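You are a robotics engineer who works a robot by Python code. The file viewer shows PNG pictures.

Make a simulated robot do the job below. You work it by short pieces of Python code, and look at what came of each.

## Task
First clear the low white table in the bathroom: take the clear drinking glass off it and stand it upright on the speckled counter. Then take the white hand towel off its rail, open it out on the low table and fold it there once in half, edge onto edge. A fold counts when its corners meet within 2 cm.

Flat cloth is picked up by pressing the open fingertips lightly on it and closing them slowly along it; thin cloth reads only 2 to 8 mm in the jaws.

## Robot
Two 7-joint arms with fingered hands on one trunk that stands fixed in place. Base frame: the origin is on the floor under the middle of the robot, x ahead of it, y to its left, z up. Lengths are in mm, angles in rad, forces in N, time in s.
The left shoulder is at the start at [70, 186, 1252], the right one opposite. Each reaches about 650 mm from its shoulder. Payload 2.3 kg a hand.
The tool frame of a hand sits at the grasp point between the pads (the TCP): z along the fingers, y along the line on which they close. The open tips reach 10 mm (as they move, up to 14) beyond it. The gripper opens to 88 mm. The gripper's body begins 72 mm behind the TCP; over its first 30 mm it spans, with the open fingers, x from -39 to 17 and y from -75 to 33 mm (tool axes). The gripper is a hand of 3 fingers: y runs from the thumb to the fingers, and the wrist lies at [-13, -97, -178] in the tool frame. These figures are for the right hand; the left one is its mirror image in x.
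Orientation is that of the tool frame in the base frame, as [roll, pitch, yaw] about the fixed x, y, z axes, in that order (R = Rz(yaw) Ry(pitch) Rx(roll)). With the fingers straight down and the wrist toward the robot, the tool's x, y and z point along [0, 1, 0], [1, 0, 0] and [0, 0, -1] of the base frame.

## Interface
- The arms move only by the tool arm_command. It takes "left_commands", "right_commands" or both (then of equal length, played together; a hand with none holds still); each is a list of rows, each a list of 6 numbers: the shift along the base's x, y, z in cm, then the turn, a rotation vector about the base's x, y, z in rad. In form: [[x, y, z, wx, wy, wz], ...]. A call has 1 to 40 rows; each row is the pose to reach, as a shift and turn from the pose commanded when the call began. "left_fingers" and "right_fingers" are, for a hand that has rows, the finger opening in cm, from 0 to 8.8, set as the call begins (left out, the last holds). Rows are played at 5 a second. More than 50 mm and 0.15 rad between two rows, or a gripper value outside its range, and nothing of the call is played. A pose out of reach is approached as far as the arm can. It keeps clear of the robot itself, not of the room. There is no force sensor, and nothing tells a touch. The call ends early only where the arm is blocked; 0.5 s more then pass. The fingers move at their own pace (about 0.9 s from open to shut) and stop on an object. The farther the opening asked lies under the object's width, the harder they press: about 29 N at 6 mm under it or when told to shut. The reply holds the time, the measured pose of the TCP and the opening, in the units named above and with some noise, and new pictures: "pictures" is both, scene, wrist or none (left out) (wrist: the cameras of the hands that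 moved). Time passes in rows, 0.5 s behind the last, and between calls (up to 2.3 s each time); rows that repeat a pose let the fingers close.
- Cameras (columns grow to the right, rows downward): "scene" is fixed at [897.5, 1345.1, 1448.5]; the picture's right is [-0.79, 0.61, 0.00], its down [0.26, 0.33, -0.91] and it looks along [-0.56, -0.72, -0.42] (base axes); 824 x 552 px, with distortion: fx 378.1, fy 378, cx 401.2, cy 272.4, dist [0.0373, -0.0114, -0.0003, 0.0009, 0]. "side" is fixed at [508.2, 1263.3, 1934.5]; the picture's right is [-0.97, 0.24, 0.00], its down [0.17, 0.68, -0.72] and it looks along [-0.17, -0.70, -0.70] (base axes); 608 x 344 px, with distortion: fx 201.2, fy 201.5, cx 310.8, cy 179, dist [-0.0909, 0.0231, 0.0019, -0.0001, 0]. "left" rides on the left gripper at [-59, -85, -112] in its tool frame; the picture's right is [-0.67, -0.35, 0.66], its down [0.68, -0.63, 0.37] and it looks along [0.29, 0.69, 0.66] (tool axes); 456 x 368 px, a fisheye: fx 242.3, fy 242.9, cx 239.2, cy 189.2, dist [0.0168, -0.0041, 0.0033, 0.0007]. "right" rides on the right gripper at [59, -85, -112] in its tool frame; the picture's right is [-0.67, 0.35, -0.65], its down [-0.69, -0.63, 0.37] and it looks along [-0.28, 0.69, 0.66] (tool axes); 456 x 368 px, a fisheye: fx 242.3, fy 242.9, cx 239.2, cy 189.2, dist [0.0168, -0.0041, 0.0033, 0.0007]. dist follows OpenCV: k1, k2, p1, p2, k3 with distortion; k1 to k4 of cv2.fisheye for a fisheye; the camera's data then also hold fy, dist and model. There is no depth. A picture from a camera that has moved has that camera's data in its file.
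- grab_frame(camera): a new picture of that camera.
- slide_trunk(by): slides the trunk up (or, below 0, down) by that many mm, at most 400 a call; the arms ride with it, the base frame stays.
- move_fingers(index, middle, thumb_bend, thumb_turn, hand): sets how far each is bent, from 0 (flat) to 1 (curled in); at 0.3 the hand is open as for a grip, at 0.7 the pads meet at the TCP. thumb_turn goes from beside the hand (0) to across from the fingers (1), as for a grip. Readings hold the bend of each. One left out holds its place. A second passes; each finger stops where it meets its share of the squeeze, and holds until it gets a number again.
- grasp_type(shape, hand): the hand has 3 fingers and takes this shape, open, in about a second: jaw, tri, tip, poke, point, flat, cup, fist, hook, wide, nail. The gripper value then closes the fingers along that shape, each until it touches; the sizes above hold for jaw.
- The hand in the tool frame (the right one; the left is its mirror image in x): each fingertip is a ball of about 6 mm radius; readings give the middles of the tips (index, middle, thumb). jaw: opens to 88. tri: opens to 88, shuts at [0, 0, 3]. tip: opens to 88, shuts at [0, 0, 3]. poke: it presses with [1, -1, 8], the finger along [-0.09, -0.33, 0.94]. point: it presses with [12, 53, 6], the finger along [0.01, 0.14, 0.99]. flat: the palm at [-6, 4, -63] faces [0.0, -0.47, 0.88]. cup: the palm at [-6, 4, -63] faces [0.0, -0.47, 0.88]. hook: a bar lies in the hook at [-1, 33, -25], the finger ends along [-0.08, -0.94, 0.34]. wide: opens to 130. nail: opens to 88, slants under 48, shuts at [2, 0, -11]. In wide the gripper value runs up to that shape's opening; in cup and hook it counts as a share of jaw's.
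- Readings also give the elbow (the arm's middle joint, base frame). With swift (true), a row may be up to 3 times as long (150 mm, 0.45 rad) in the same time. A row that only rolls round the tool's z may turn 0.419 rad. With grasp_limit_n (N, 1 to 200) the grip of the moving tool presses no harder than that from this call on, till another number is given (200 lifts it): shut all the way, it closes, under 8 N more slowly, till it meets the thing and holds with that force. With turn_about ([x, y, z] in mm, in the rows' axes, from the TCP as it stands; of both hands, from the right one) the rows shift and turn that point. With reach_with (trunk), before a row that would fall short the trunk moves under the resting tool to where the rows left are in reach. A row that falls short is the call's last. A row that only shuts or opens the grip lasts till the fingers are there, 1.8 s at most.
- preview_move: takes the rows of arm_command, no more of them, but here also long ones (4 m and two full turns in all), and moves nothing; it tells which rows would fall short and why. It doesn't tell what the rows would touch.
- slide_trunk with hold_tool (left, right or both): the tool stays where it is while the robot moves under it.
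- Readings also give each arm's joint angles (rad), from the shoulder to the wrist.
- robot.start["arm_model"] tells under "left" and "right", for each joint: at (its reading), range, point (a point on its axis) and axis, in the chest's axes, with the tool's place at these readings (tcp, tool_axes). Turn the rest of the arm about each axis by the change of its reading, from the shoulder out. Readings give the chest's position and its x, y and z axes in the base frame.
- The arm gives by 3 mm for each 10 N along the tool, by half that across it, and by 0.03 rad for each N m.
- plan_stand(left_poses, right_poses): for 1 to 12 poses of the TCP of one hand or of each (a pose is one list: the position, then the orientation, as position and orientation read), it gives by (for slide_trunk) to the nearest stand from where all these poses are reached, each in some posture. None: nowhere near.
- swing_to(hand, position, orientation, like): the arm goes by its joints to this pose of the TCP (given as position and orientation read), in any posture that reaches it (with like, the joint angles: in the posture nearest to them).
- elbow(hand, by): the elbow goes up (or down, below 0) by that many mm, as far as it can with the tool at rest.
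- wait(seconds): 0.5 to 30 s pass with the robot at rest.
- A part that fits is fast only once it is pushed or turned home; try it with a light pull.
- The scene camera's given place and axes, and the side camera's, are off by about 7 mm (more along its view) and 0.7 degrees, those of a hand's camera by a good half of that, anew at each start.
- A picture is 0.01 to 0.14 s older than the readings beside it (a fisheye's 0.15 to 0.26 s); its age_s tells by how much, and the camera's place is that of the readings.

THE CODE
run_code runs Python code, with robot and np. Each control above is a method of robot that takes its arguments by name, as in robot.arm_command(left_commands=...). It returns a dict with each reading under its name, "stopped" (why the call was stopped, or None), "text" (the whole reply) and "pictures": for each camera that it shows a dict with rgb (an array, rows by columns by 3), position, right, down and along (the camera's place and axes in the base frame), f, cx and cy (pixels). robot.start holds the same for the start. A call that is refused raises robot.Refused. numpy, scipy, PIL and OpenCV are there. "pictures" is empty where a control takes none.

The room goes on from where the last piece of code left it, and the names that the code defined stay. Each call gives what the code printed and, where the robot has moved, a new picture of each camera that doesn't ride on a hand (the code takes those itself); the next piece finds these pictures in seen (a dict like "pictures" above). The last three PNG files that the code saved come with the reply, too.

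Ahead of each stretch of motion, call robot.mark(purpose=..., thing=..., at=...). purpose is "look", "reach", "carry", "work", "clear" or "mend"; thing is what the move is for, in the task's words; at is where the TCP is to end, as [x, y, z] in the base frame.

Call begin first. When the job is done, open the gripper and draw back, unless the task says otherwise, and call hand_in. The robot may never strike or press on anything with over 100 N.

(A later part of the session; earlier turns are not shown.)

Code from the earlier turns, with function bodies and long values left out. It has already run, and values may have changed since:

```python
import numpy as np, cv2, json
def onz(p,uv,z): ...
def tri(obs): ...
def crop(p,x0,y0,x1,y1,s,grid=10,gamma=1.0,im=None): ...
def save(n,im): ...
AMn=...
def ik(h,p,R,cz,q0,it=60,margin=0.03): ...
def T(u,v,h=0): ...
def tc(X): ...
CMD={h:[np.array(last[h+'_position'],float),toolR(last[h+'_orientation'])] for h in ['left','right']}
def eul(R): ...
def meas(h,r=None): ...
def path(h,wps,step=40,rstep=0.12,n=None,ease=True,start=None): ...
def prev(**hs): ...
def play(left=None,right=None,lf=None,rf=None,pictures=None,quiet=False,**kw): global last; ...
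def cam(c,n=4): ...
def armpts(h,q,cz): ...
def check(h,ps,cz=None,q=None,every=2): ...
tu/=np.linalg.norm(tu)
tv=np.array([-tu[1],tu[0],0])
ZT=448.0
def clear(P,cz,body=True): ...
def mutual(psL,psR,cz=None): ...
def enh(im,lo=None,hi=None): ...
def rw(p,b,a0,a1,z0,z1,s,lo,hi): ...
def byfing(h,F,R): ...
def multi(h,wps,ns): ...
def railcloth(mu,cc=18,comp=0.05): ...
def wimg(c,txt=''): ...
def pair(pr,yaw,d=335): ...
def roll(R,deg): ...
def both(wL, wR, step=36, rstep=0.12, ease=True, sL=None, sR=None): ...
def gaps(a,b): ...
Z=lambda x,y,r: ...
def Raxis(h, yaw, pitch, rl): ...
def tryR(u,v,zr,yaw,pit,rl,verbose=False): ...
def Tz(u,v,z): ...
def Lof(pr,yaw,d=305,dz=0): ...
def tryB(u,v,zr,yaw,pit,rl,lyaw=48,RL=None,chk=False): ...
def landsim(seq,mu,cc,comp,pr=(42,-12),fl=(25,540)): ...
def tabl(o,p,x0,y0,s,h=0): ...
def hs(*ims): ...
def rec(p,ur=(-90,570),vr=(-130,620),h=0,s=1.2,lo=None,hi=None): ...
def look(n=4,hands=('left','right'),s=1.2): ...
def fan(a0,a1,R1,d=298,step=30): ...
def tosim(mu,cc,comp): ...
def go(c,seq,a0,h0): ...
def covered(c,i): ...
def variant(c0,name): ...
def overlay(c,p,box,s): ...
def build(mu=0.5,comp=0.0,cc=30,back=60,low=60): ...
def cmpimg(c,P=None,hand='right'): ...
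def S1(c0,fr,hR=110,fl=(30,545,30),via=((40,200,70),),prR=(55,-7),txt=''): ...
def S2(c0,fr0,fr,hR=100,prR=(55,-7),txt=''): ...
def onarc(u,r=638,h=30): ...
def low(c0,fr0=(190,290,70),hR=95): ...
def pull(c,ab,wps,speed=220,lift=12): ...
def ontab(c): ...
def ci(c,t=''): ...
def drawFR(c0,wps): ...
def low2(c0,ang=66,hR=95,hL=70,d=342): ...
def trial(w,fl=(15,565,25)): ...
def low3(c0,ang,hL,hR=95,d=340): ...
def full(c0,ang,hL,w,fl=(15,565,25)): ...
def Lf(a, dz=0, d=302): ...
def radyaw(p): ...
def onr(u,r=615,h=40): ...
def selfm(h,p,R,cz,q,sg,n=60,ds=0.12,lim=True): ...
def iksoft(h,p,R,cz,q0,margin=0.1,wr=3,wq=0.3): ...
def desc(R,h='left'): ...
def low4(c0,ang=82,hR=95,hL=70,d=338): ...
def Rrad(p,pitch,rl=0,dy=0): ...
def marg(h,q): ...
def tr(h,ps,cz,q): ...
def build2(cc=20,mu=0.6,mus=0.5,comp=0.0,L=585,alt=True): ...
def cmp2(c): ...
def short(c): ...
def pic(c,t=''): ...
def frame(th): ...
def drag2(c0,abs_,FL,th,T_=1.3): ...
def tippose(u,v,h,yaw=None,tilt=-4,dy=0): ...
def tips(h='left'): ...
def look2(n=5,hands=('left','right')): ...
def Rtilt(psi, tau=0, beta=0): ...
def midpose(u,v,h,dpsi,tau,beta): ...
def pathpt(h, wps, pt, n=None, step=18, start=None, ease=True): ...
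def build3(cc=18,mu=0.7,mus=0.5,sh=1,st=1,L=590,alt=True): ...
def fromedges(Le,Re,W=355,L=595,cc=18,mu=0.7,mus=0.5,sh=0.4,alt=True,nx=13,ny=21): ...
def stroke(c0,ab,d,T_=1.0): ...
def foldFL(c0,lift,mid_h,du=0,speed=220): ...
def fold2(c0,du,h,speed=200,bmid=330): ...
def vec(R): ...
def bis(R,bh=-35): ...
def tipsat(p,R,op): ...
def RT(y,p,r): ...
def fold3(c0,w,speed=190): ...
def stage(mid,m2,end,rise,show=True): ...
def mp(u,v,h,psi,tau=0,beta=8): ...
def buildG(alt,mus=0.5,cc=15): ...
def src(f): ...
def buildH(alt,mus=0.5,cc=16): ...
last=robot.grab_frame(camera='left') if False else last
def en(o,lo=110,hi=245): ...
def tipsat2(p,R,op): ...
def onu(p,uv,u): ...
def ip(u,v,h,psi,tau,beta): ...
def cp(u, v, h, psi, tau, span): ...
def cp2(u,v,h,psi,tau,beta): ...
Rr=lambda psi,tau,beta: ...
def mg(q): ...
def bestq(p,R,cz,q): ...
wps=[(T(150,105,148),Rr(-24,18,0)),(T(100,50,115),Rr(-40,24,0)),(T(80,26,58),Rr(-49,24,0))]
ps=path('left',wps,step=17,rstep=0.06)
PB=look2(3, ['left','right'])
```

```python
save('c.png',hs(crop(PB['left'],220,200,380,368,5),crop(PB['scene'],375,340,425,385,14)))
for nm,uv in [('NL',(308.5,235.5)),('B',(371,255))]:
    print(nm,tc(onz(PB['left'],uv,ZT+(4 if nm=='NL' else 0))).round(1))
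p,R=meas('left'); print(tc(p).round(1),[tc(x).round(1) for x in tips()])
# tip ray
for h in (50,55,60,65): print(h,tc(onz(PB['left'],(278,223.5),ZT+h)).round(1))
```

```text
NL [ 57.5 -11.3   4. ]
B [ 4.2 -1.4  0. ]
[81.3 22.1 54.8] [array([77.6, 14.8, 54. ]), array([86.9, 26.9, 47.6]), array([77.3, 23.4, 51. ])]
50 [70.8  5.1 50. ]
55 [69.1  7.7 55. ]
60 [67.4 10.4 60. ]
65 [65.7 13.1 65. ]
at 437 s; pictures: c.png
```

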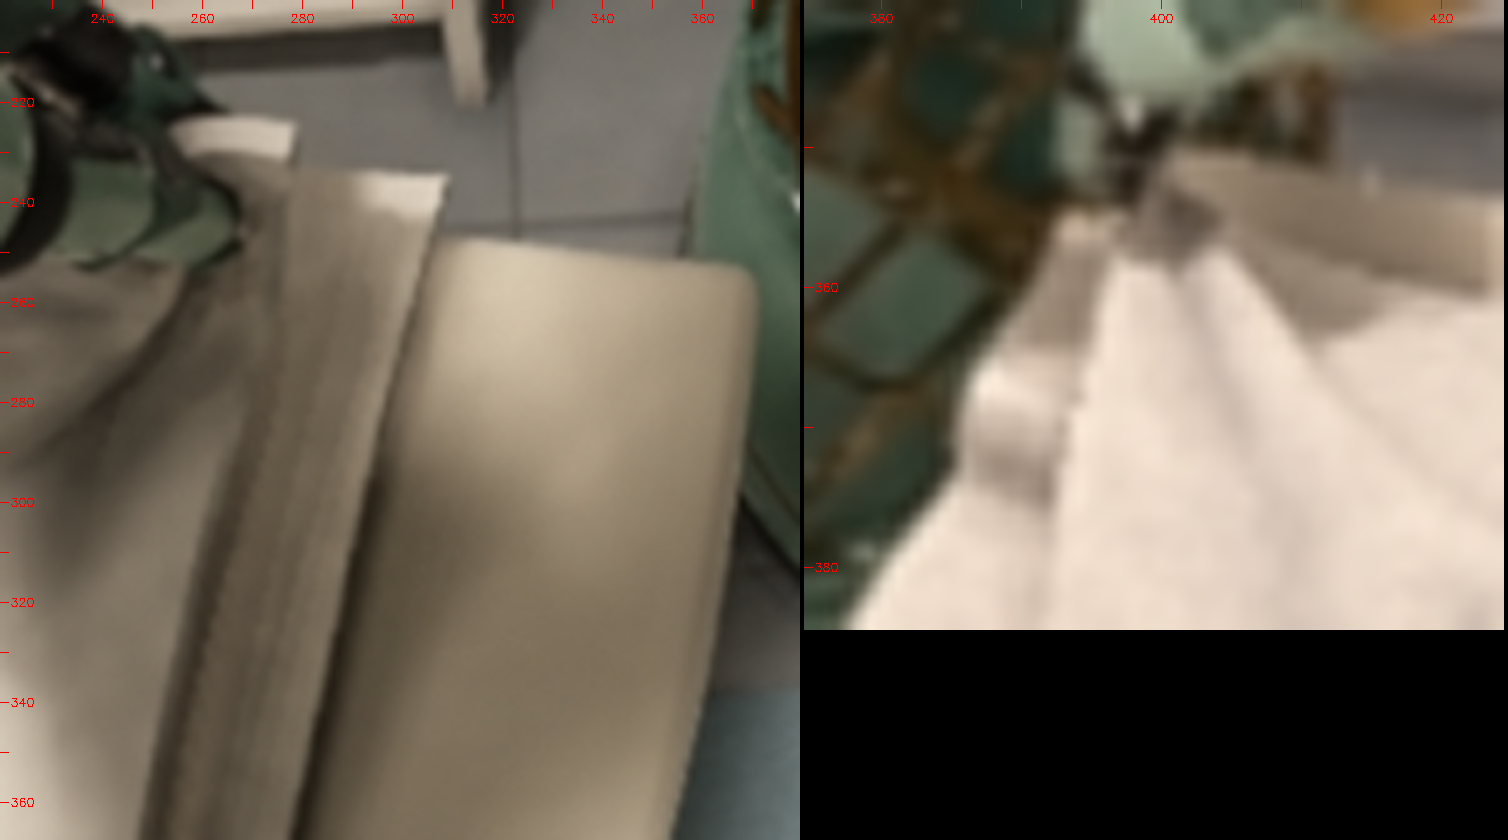

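```python
ps=path('left',[(T(73,12,29),Rr(-55,23,0))],step=9,rstep=0.04)
r=prev(left=ps); print(len(ps))
robot.mark(purpose='work',thing='white hand towel, far left corner onto the near left corner',at=T(73,12,29).round().tolist())
r=play(left=ps)
PB=look2(3, ['left','right'])
save('c.png',hs(crop(PB['left'],220,200,380,368,5),crop(PB['scene'],375,340,425,385,14)))
p,R=meas('left'); print(tc(p).round(1),[tc(x).round(1) for x in tips()])
```

```text
every row is in reach
left fingertips at the last pose, as now bent (base frame): [[117.0, 309.0, 473.0], [119.0, 325.0, 468.0], [112.0, 317.0, 471.0]]
6
left p [114.8 317.  475.4] err [ 0.9 -2.4 -1.6] rot err 0.007 w 0.0 q [0.468, 1.826, 1.131, 1.85, -2.513, 0.684, 0.618] elbow [43.9, 412.5, 845.6]
t 441.4 chest [1.8, 3.1, 816.5] stopped None
[72.4  9.5 27.4] [array([68.6,  1.3, 26.3]), array([78.6, 13.8, 20.3]), array([68.7, 11.2, 23.6])]
at 448 s; pictures: scene, side, a.png, b.png, c.png
```

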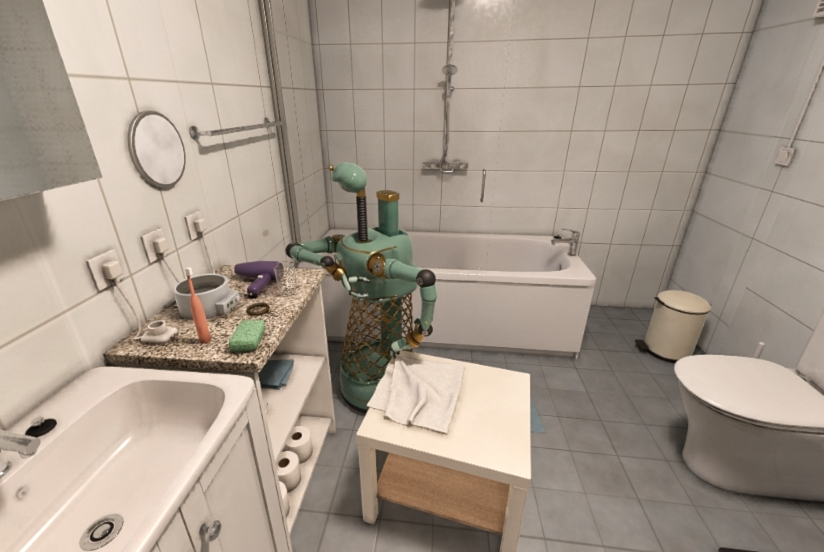

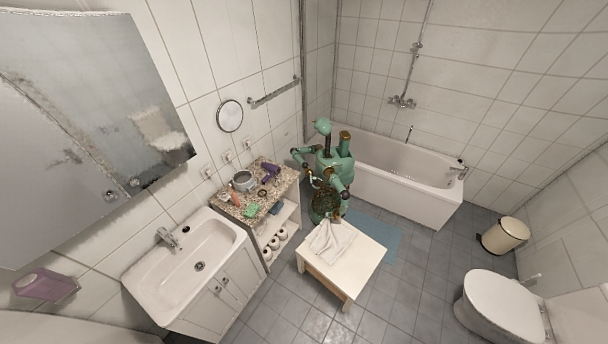

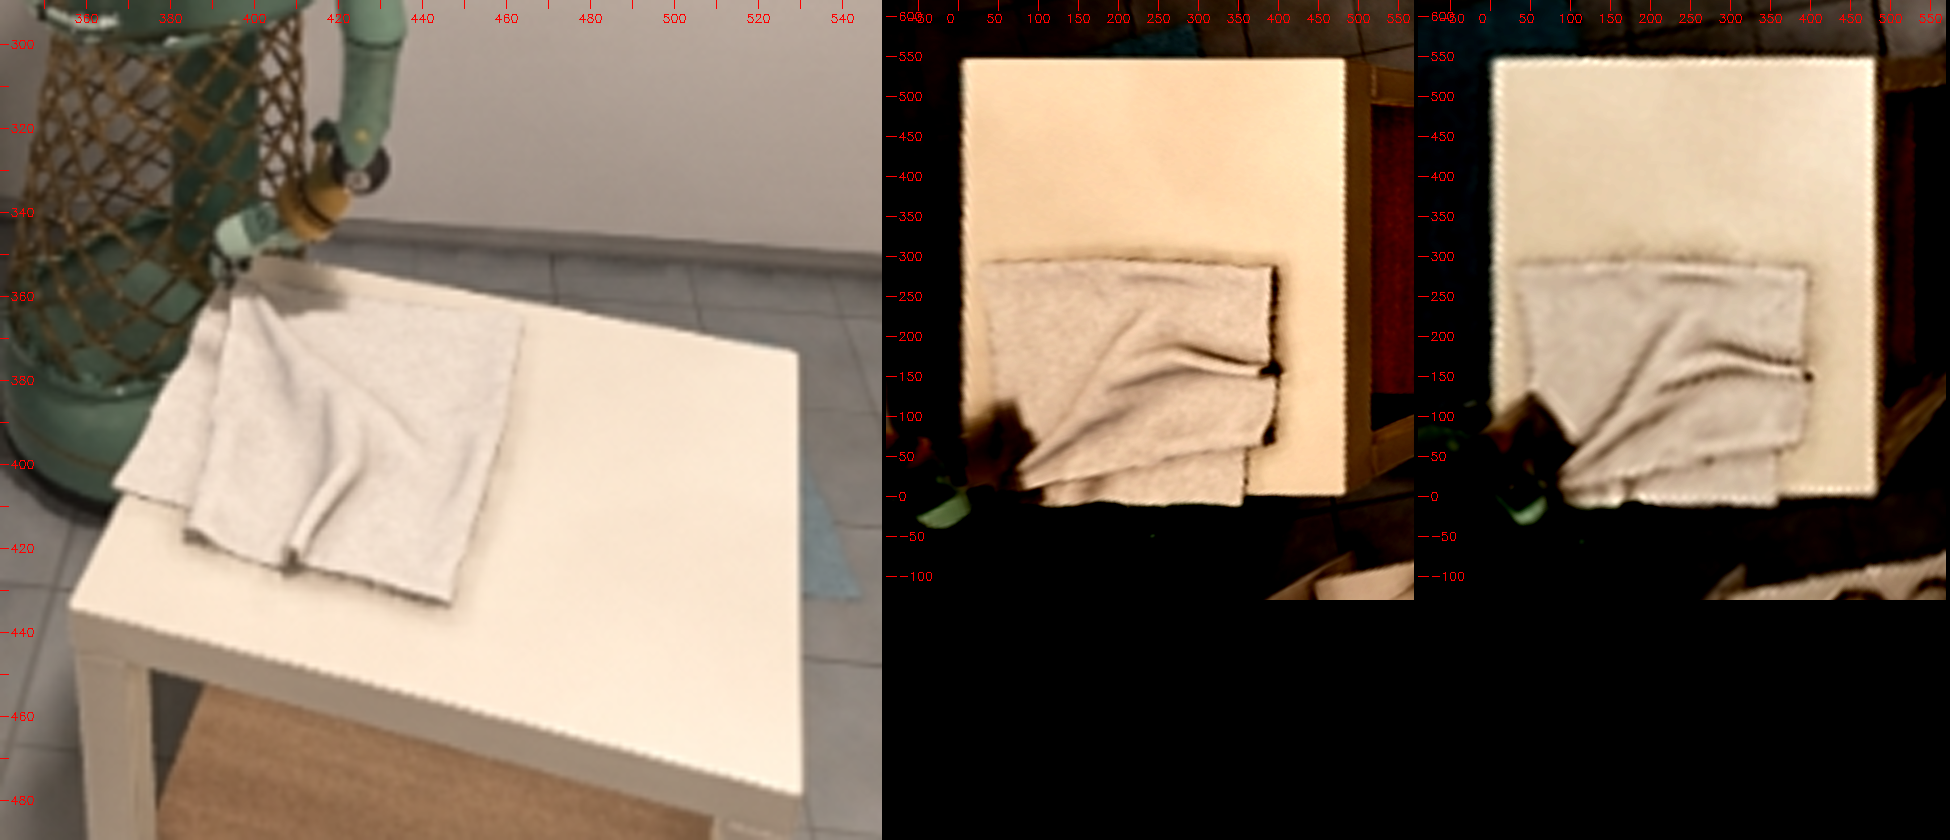

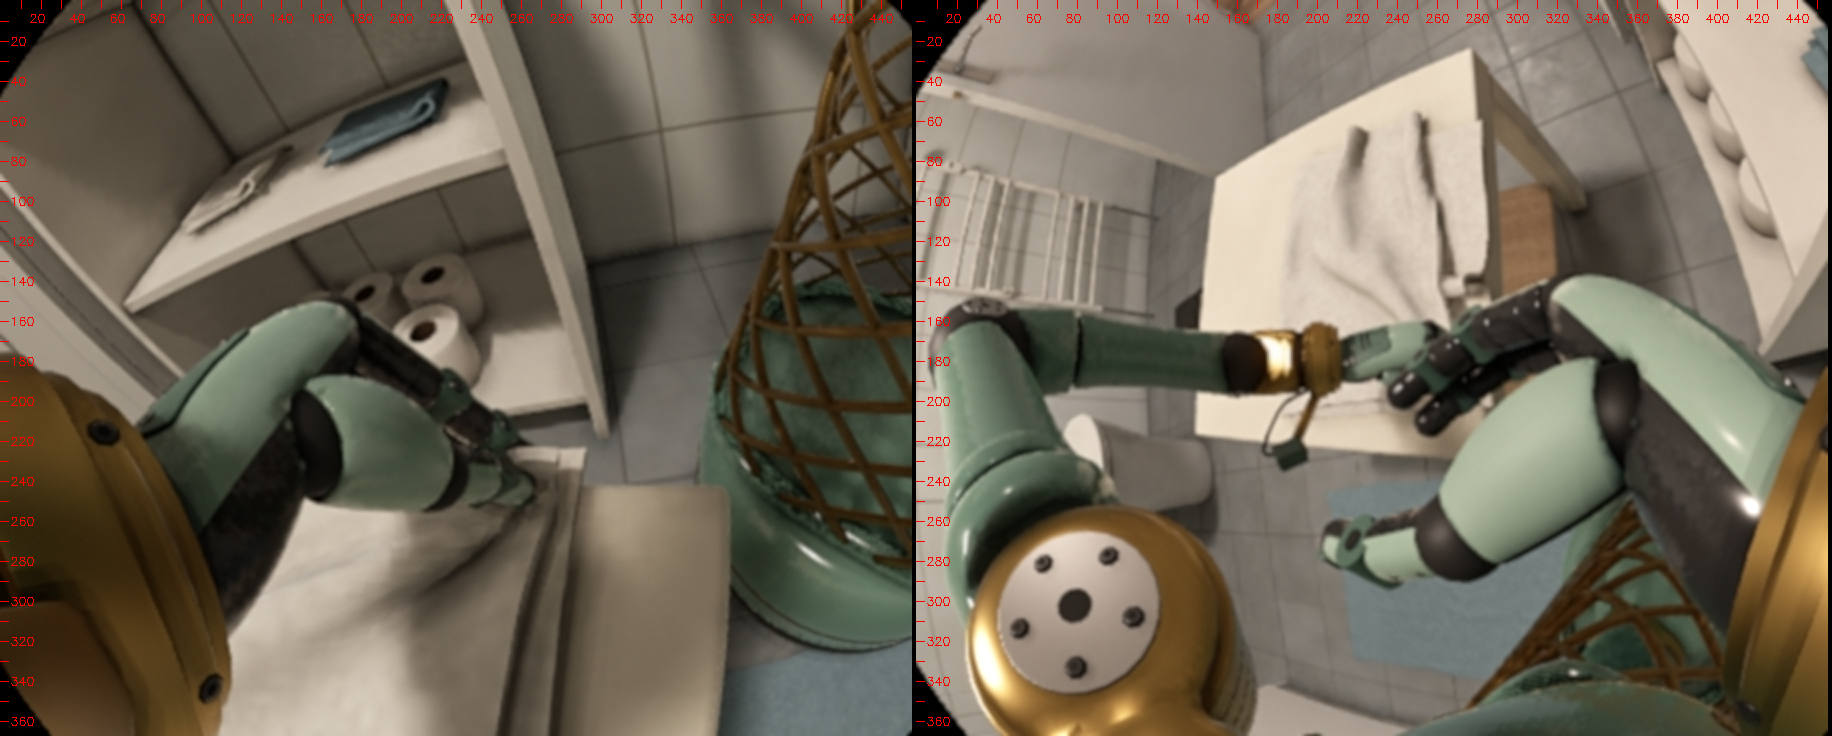

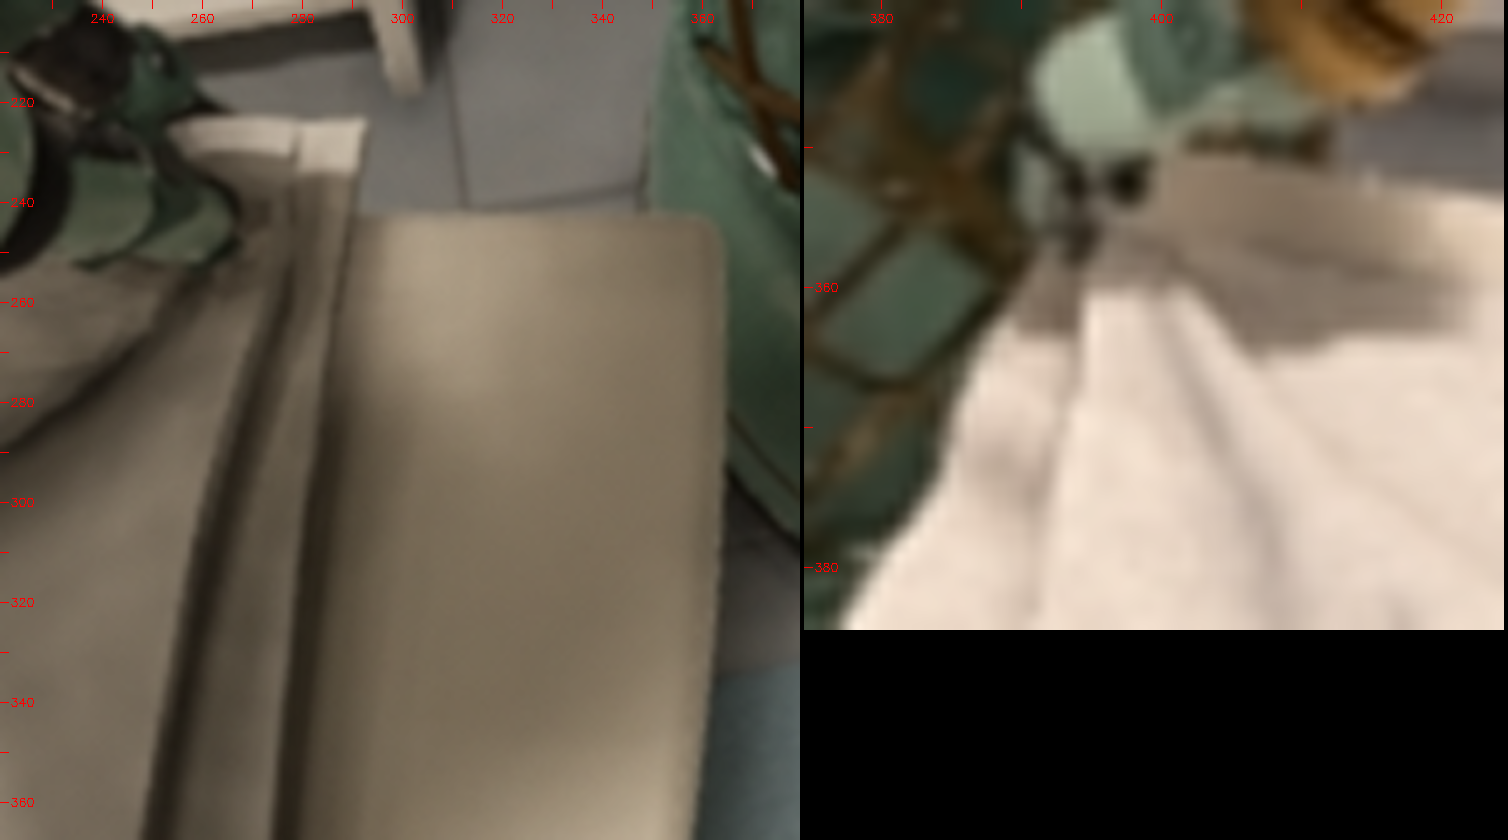

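```python
for nm,uv,h in [('NL',(292.5,223.5),4),('B',(365.5,243),0),('edge',(292,242.5),0),('FL',(279,223.5),27),('FL',(279,223.5),22)]:
    print(nm,tc(onz(PB['left'],uv,ZT+h)).round(1))
for nm,uv,h in [('NR',(366.3,405),3),('FR',(382.5,417.5),8),('FR',(382.5,417.5),15),('fold R',(447,433),5),('fold L',(464.5,364.5),5)]:
    print(nm,tc(onz(PB['scene'],uv,ZT+h)).round(1))
save('c.png',hs(crop(PB['scene'],355,385,455,440,10),crop(PB['right'],195,40,295,165,7)))
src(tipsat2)
```

```text
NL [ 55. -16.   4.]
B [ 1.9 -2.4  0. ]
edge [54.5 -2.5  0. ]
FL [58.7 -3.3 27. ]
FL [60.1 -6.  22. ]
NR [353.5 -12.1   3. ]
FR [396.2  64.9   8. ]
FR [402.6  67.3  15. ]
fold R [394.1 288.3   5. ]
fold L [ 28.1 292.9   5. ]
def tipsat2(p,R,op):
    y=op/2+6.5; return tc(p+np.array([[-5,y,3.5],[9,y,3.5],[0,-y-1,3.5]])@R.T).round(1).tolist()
at 448 s; pictures: c.png
```

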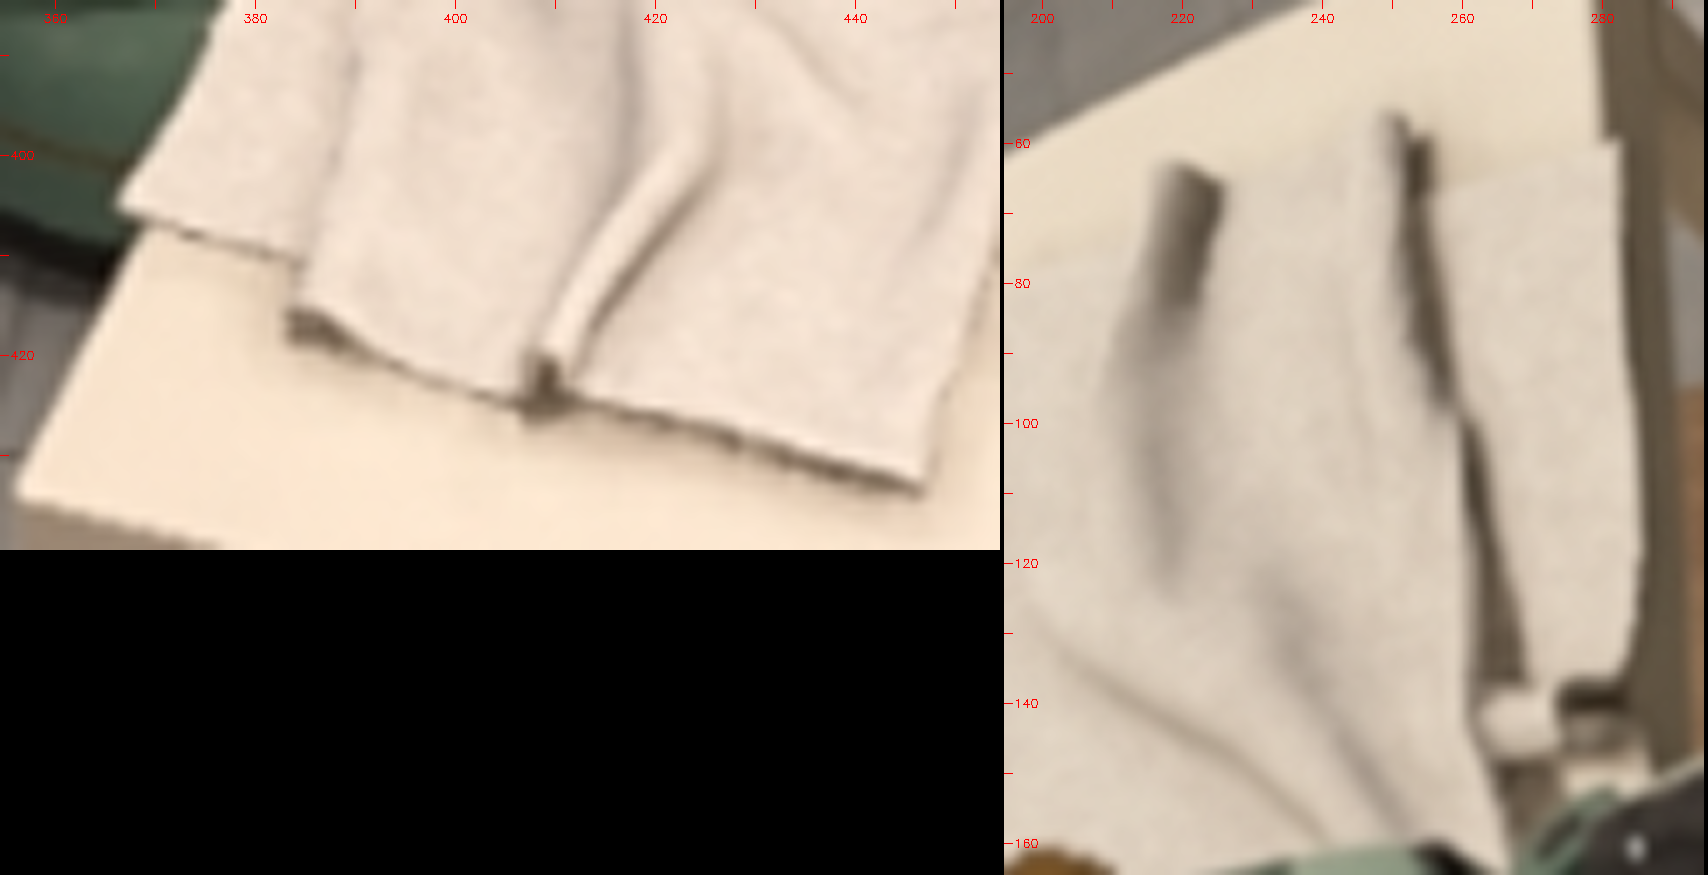

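```python
def feas(wps,cz,q=None,start=None,step=25):
    ps=path('left',wps,step=step,rstep=0.1,start=start)
    q=np.array(last['left_joint angles'] if q is None else q);em=0;am=0;mn=1e9
    for p,RR in ps:
        q,e,a=ik('left',p,RR,cz,q);em=max(em,e);am=max(am,a)
        X,r_,_,_=armpts('left',q,cz); mn=min(mn,(clear(X[-2:],cz)-r_[-2:]).min())
    return q.round(2).tolist(),round(em,1),round(am,3),round(mn)
for cz in (816,770,730):
  for psi,tau,beta in [(0,0,0),(0,0,15),(30,0,0),(55,0,0),(55,15,0),(55,-15,0),(80,15,0),(-30,-15,0),(-45,-20,10)]:
    R=Rr(psi,tau,beta)
    wps=[(T(110,-15,70),Rr(-50,20,0)),(T(380,85,80),R),(T(380,85,12),R)]
    print(cz,(psi,tau,beta),feas(wps,cz))
```

```text
816 (0, 0, 0) ([0.05, 1.34, 2.54, 1.03, -1.69, -0.35, 0.29], np.float64(9.7), 0.036, 213)
816 (0, 0, 15) ([-1.12, 2.25, 2.54, 1.29, -1.78, 0.39, 1.55], np.float64(56.5), 0.094, 208)
816 (30, 0, 0) ([0.59, 1.37, 1.9, 1.17, -2.33, -0.65, 1.49], np.float64(0.2), 0.0, 218)
816 (55, 0, 0) ([1.14, 1.22, 1.24, 1.05, -2.14, -0.88, 1.87], np.float64(0.2), 0.001, 219)
816 (55, 15, 0) ([1.47, 1.31, 0.68, 1.25, -2.4, -0.59, 2.45], np.float64(0.1), 0.001, 219)
816 (55, -15, 0) ([0.99, 0.95, 1.61, 0.58, -2.16, -1.12, 1.42], np.float64(0.1), 0.0, 186)
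816 (80, 15, 0) ([1.56, 1.03, 0.4, 1.1, -1.88, -0.74, 2.63], np.float64(0.2), 0.001, 205)
816 (-30, -15, 0) ([1.3, 1.38, 0.81, 1.02, -2.74, 0.16, 1.23], np.float64(11.1), 0.062, 222)
816 (-45, -20, 10) ([1.54, 1.23, 0.37, 0.92, -2.78, 0.31, 1.2], np.float64(25.2), 0.142, 222)
770 (0, 0, 0) ([-1.12, 2.24, 2.54, 1.31, -1.32, 0.45, 1.11], np.float64(11.8), 0.009, 201)
770 (0, 0, 15) ([-1.12, 2.27, 2.54, 1.16, -2.16, 0.45, 1.96], np.float64(24.7), 0.06, 202)
770 (30, 0, 0) ([-1.12, 2.4, 2.54, 1.44, -0.58, 0.19, 0.93], np.float64(17.4), 0.025, 169)
770 (55, 0, 0) ([0.52, 1.32, 2.31, 1.23, -2.38, -1.19, 1.66], np.float64(0.1), 0.0, 193)
770 (55, 15, 0) ([0.88, 1.52, 1.64, 1.42, -2.39, -0.83, 2.11], np.float64(0.1), 0.0, 201)
770 (55, -15, 0) ([0.7, 1.03, 2.45, 0.88, -2.64, -1.44, 1.29], np.float64(0.1), 0.0, 176)
770 (80, 15, 0) ([1.25, 1.35, 1.3, 1.29, -2.24, -1.15, 2.4], np.float64(0.1), 0.0, 200)
770 (-30, -15, 0) ([-0.32, 1.7, 2.54, 1.31, -2.83, 0.06, 1.28], np.float64(9.0), 0.045, 201)
770 (-45, -20, 10) ([-1.12, 2.25, 2.54, 1.26, -1.67, 0.54, 0.57], np.float64(14.8), 0.02, 202)
730 (0, 0, 0) ([-0.81, 2.14, 2.54, 1.32, -1.81, 0.25, 1.36], np.float64(0.1), 0.0, 176)
730 (0, 0, 15) ([-1.12, 2.27, 2.54, 0.99, -2.45, 0.59, 2.27], np.float64(4.0), 0.013, 177)
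730 (30, 0, 0) ([-0.96, 2.39, 2.54, 1.44, -2.72, -0.05, 2.97], np.float64(4.1), 0.016, 175)
730 (55, 0, 0) ([-1.12, 2.54, 2.54, 1.34, -0.71, -0.22, 1.52], np.float64(3.5), 0.017, 151)
730 (55, 15, 0) ([0.15, 1.65, 2.44, 1.53, -2.29, -0.89, 2.05], np.float64(0.2), 0.0, 176)
730 (55, -15, 0) ([-1.12, 2.54, 2.54, 1.23, -0.51, -0.44, 1.17], np.float64(23.0), 0.105, 151)
730 (80, 15, 0) ([0.77, 1.43, 2.04, 1.4, -2.33, -1.34, 2.25], np.float64(0.1), 0.0, 175)
730 (-30, -15, 0) ([-0.41, 1.89, 2.54, 1.33, -2.83, 0.15, 1.46], np.float64(1.6), 0.006, 176)
730 (-45, -20, 10) ([-0.94, 2.21, 2.53, 1.22, -2.08, 0.48, 0.87], np.float64(0.1), 0.0, 176)
at 448 s; pictures: none, as the robot has not moved
```

```python
p0,R0=CMD['left']
ps=[(T(72,11,28),R0)]*2+path('left',[(T(76,-10,31),Rr(-55,22,0)),(T(84,-22,46),Rr(-50,21,0)),(T(100,-18,72),Rr(-40,19,0))],step=12,rstep=0.06,start=(T(72,11,28),R0))
r=prev(left=ps); print(len(ps))
robot.mark(purpose='clear',thing='white hand towel, far left corner',at=T(100,-18,72).round().tolist())
r=play(left=ps,lf=26)
PB=look2(3, ['left','right'])
save('c.png',hs(crop(PB['left'],220,200,380,368,5),crop(PB['scene'],375,340,425,385,14)))
p,R=meas('left'); print(tc(p).round(1),[tc(x).round(1) for x in tips()])
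```

```text
every row is in reach
left fingertips at the last pose, as now bent (base frame): [[159.0, 300.0, 516.0], [156.0, 316.0, 512.0], [151.0, 307.0, 514.0]]
11
left p [154.7 308.7 519. ] err [ 1.6 -1.4 -1. ] rot err 0.006 w 27.1 q [0.623, 2.079, 1.152, 2.201, -2.25, 0.396, 0.515] elbow [8.9, 394.1, 889.5]
t 453.8 chest [1.7, 2.8, 816.5] stopped None
[100.5 -20.1  71. ] [array([110.6, -36.9,  70. ]), array([119.3, -26.5,  65.1]), array([85.1, -7.9, 68.4])]
at 454 s; pictures: scene, side, a.png, b.png, c.png
```

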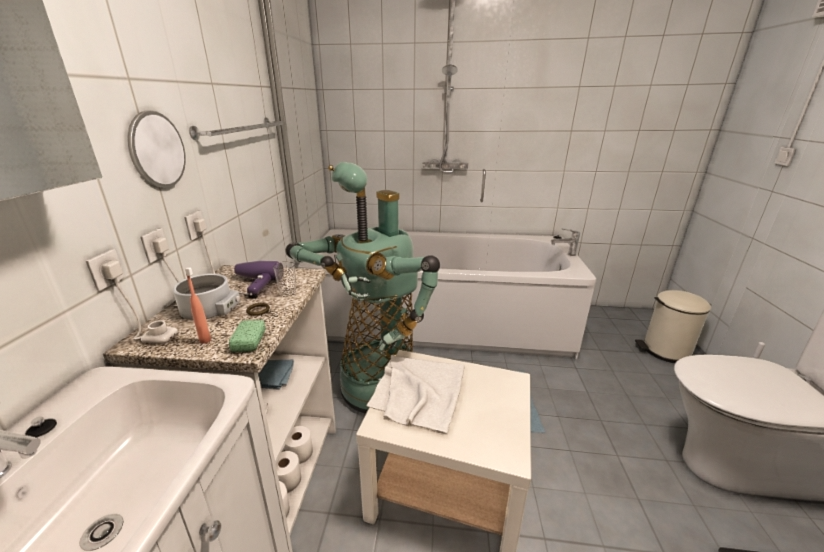

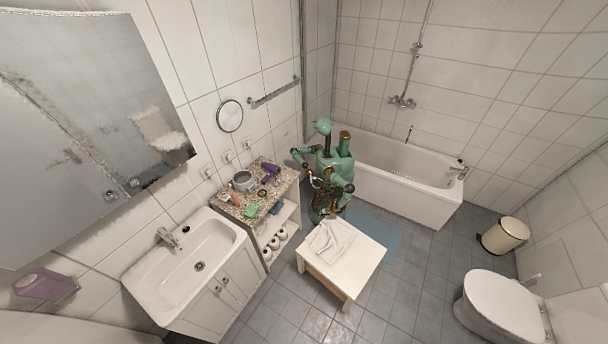

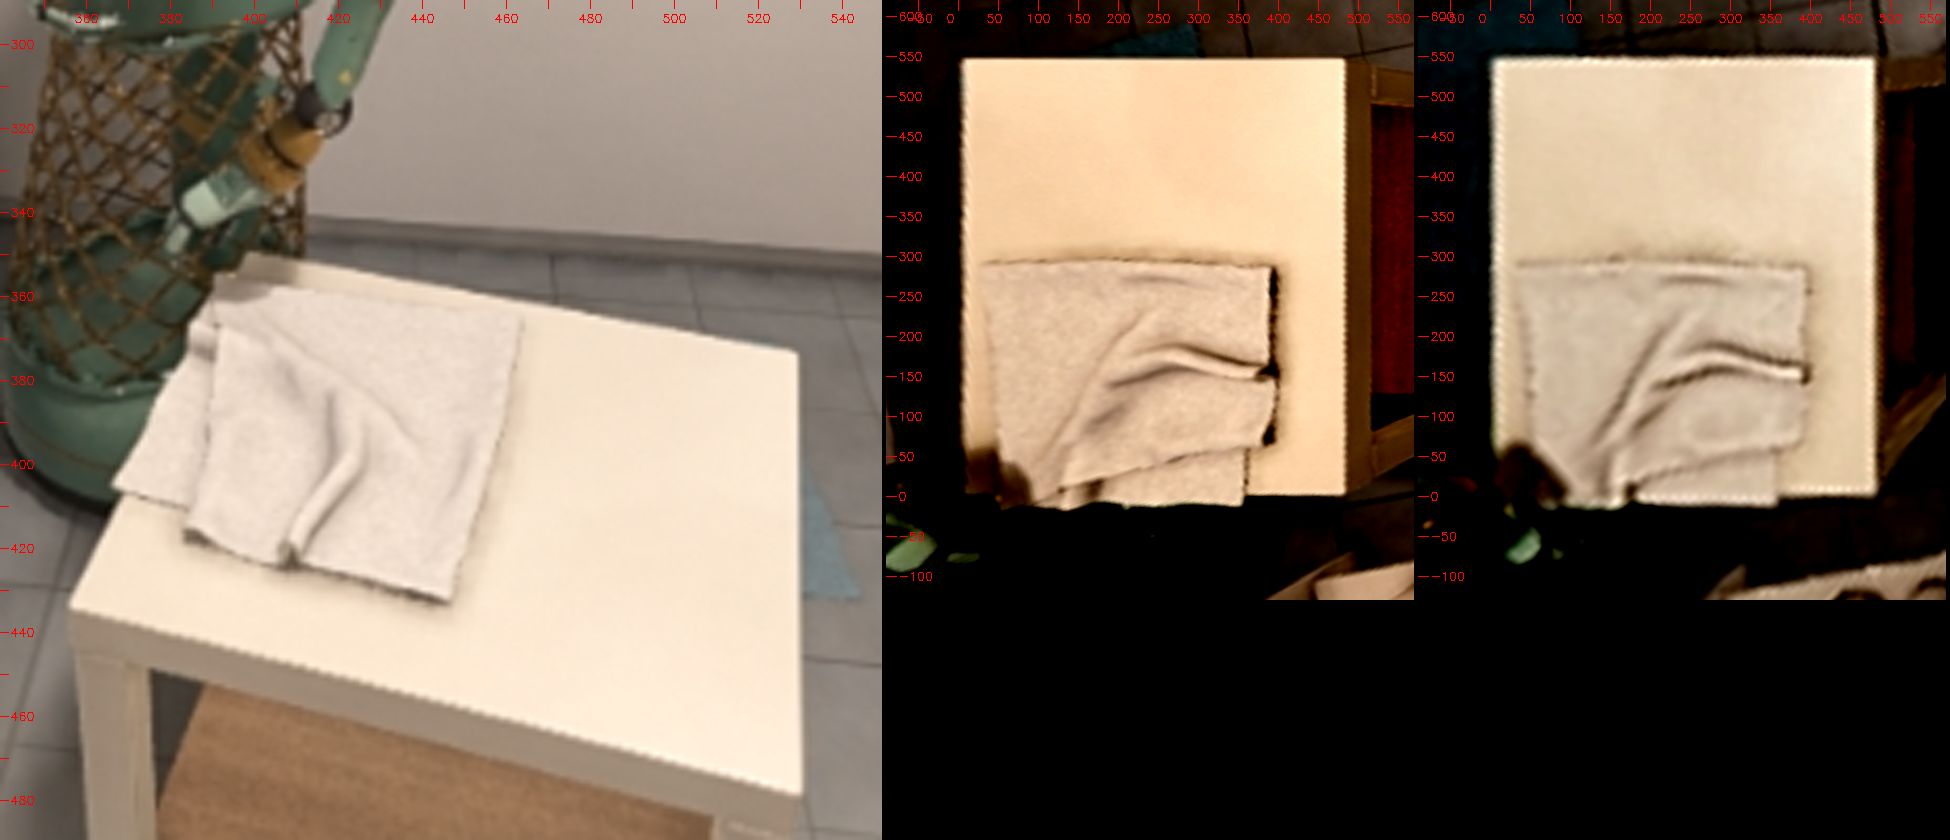

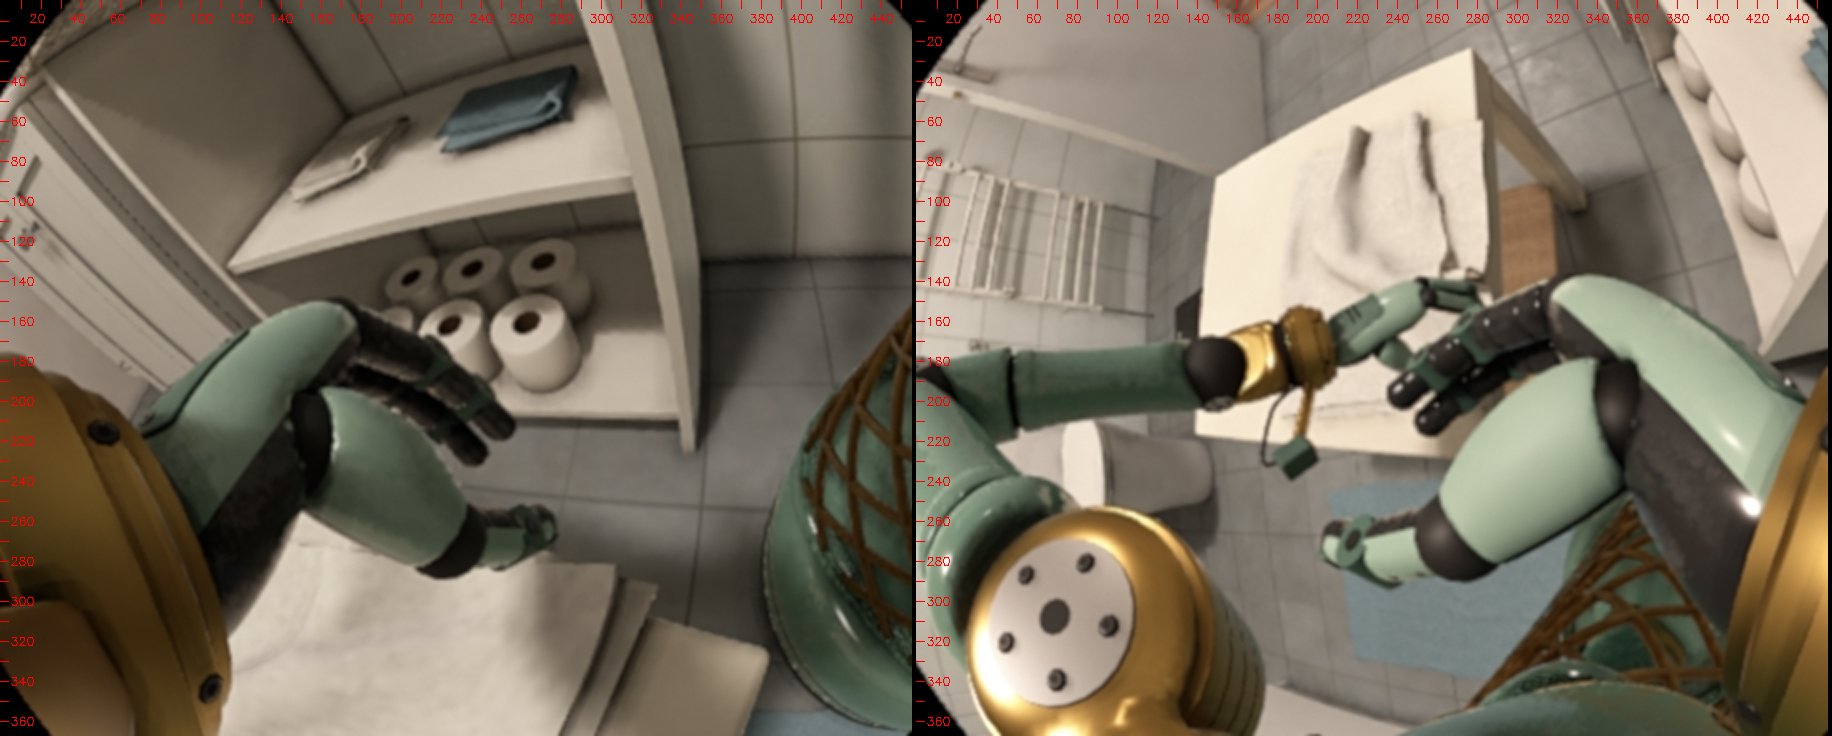

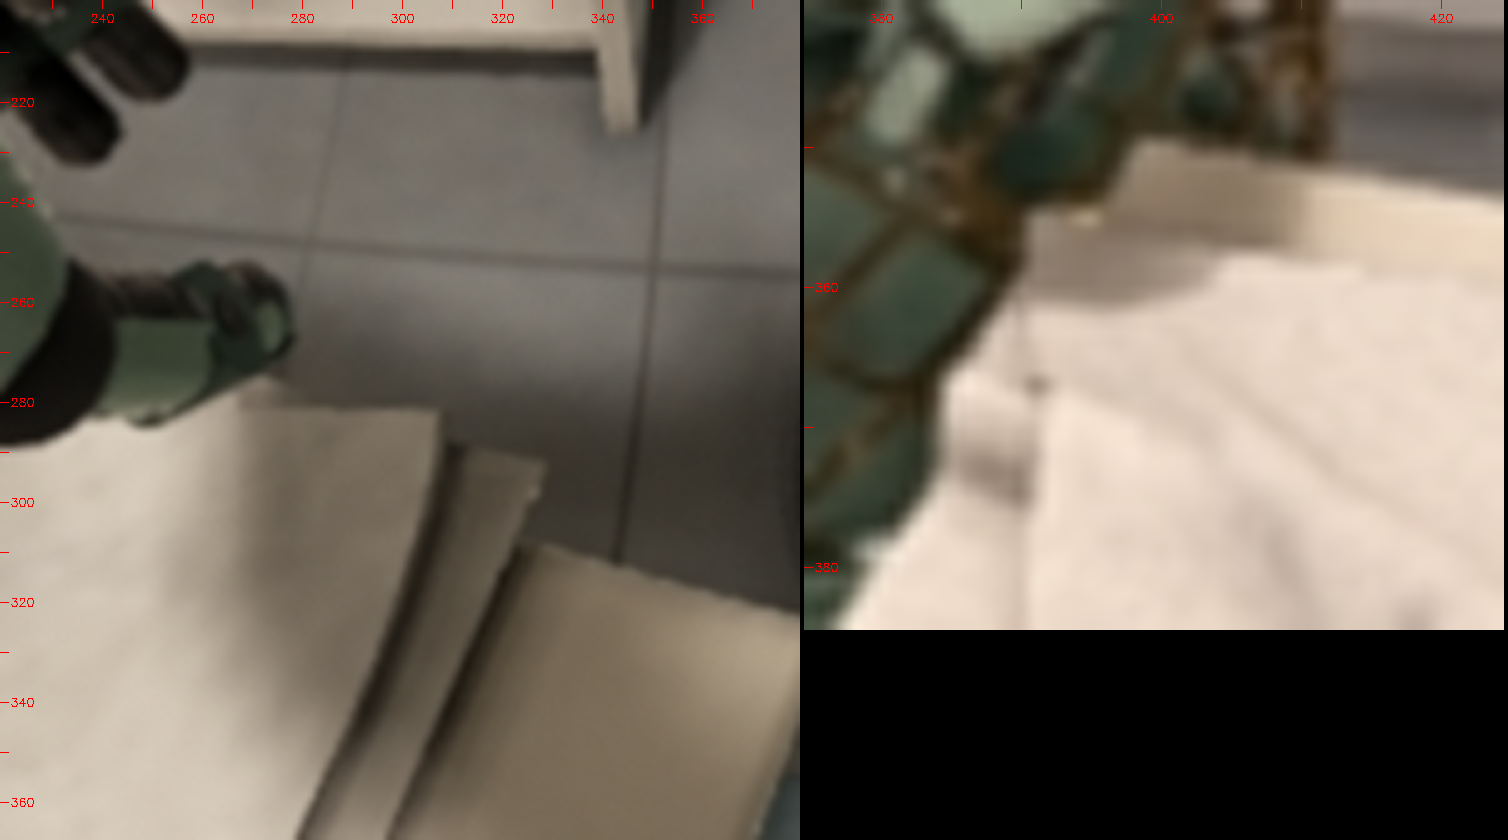

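```python
L=PB['left'];S=PB['scene']
print('cam',tc(L['position']).round(0))
for nm,uv,h in [('NL',(328.7,292),4),('FL',(307.8,281.5),8),('FL',(307.8,281.5),12),('FL',(307.8,281.5),18),('edge',(324,308),0),('B',(385,324),0),('top edge',(279,366),9),('low edge',(297,366),4)]:
    print(nm,h,tc(onz(L,uv,ZT+h)).round(1))
X,e=tri([(L,(307.8,281.5)),(S,(390.2,354.5))]);print(tc(X).round(1),e)
PFL0=PB
S=cam('scene',8); D=cam('side',8)
save('c.png',hs(crop(S,380,345,410,375,24),crop(L,255,260,345,368,7)))
```

```text
cam [ 28.  18. 201.]
NL 4 [ 55.2 -14.8   4. ]
FL 8 [ 73.7 -17.4   8. ]
FL 12 [ 72.7 -16.7  12. ]
FL 18 [ 71.3 -15.6  18. ]
edge 0 [54.8 -2.   0. ]
B 0 [ 4.1 -2.9  0. ]
top edge 9 [67.6 53.   9. ]
low edge 4 [55.8 48.2  4. ]
[ 71.  -15.5  19.1] [array([ 0. , -0.1]), array([0., 0.])]
at 454 s; pictures: c.png
```

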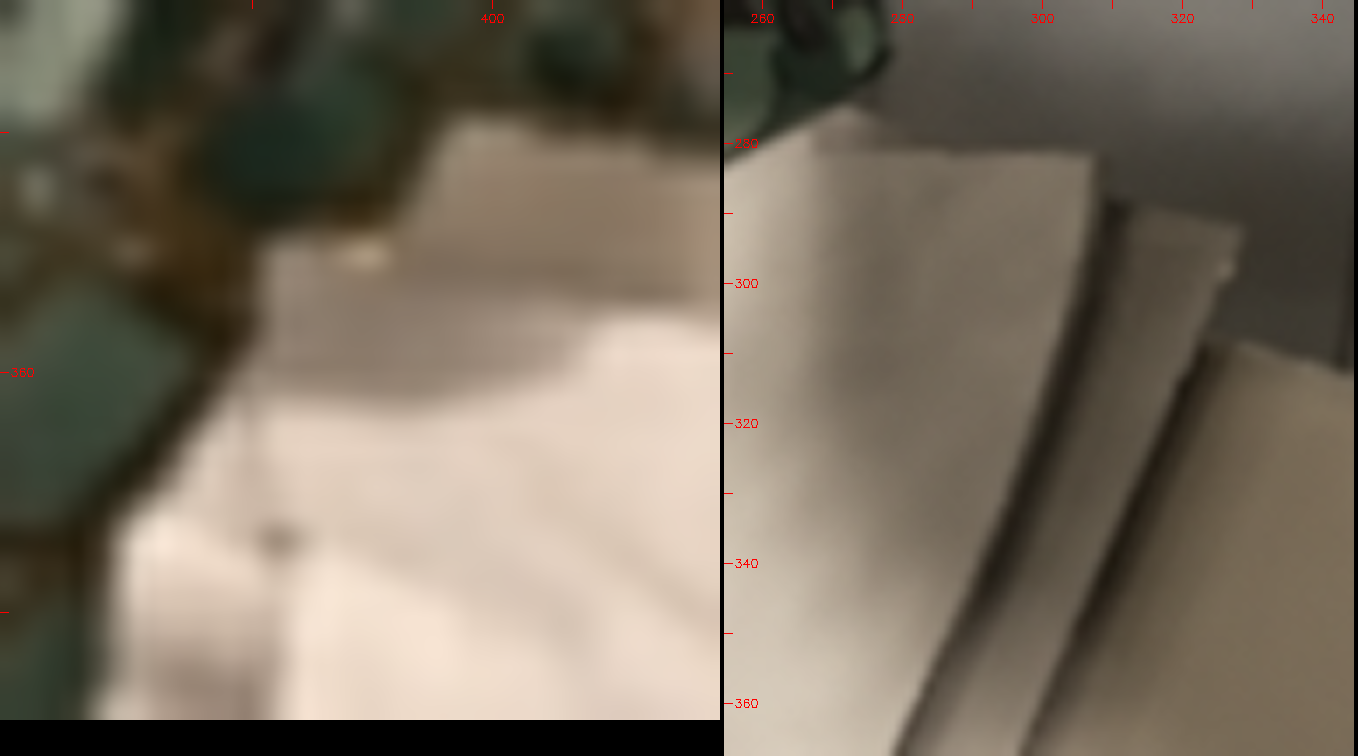

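```python
wps=[(T(230,20,92),Rr(0,12,0)),(T(380,84,58),Rr(48,8,0))]
ps=path('left',wps,step=32,rstep=0.11)
r=prev(left=ps); print(len(ps)); check('left',ps,every=3)
```

```text
every row is in reach
left fingertips at the last pose, as now bent (base frame): [[335.0, 569.0, 501.0], [322.0, 571.0, 499.0], [325.0, 531.0, 502.0]]
16
1 [160. 318. 523.] [0.62, 2.11, 1.18, 2.2, -2.23, 0.38, 0.55] e 0 0.00 elb [  6. 394. 892.] clear 65 (1)
4 [199. 364. 536.] [0.98, 2.21, 1.16, 2.21, -1.93, 0.02, 0.5] e 0 0.00 elb [-35. 382. 875.] clear 77 (0)
7 [236. 412. 540.] [1.62, 2.29, 1.03, 2.17, -2.23, -0.56, 0.85] e 0 0.00 elb [-64. 372. 797.] clear 80 (0)
10 [271. 463. 535.] [1.88, 2.13, 0.92, 2.01, -2.42, -0.82, 1.22] e 0 0.00 elb [-25. 390. 771.] clear 75 (0)
13 [304. 515. 521.] [2.09, 1.84, 0.66, 1.71, -2.46, -0.92, 1.6] e 0 0.00 elb [ 39. 410. 778.] clear 61 (0)
16 [325. 553. 506.] [2.02, 1.39, 0.34, 1.37, -2.22, -0.72, 2.0] e 0 0.00 elb [123. 410. 818.] clear 46 (0)
min clear 46
at 454 s; pictures: scene, side
```

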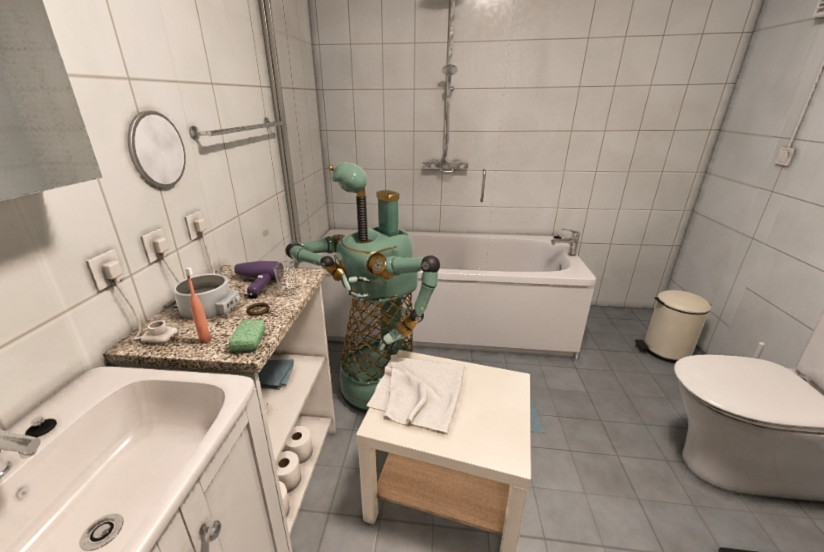

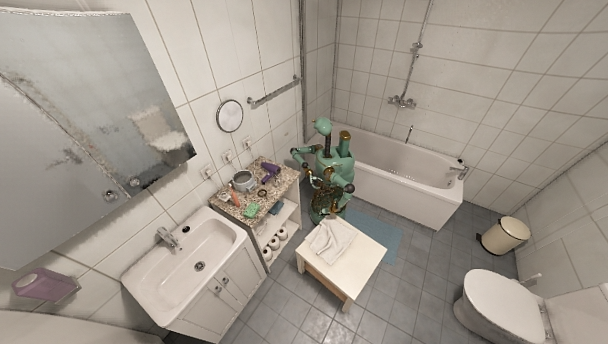

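```python
robot.mark(purpose='reach',thing='white hand towel, far right corner',at=T(380,84,58).round().tolist())
r=play(left=ps,lf=42)
PB=look2(3, ['left','right'])
p,R=meas('left'); print(tc(p).round(1),[tc(x).round(1) for x in tips()])
save('c.png',hs(crop(PB['left'],200,170,380,350,5),crop(PB['right'],240,120,310,215,8)))
```

```text
left p [327.8 551.3 504.1] err [ 2.5 -2.1 -1.9] rot err 0.003 w 41.1 q [2.115, 1.365, 0.206, 1.405, -2.239, -0.703, 2.077] elbow [126.4, 406.5, 826.9]
t 458.2 chest [2.3, 3.2, 817.7] stopped None
[380.9  80.9  56.1] [array([402. ,  97.3,  53.5]), array([392.7, 106.1,  52. ]), array([362.2,  60.3,  53.5])]
at 458 s; pictures: scene, side, a.png, b.png, c.png
```

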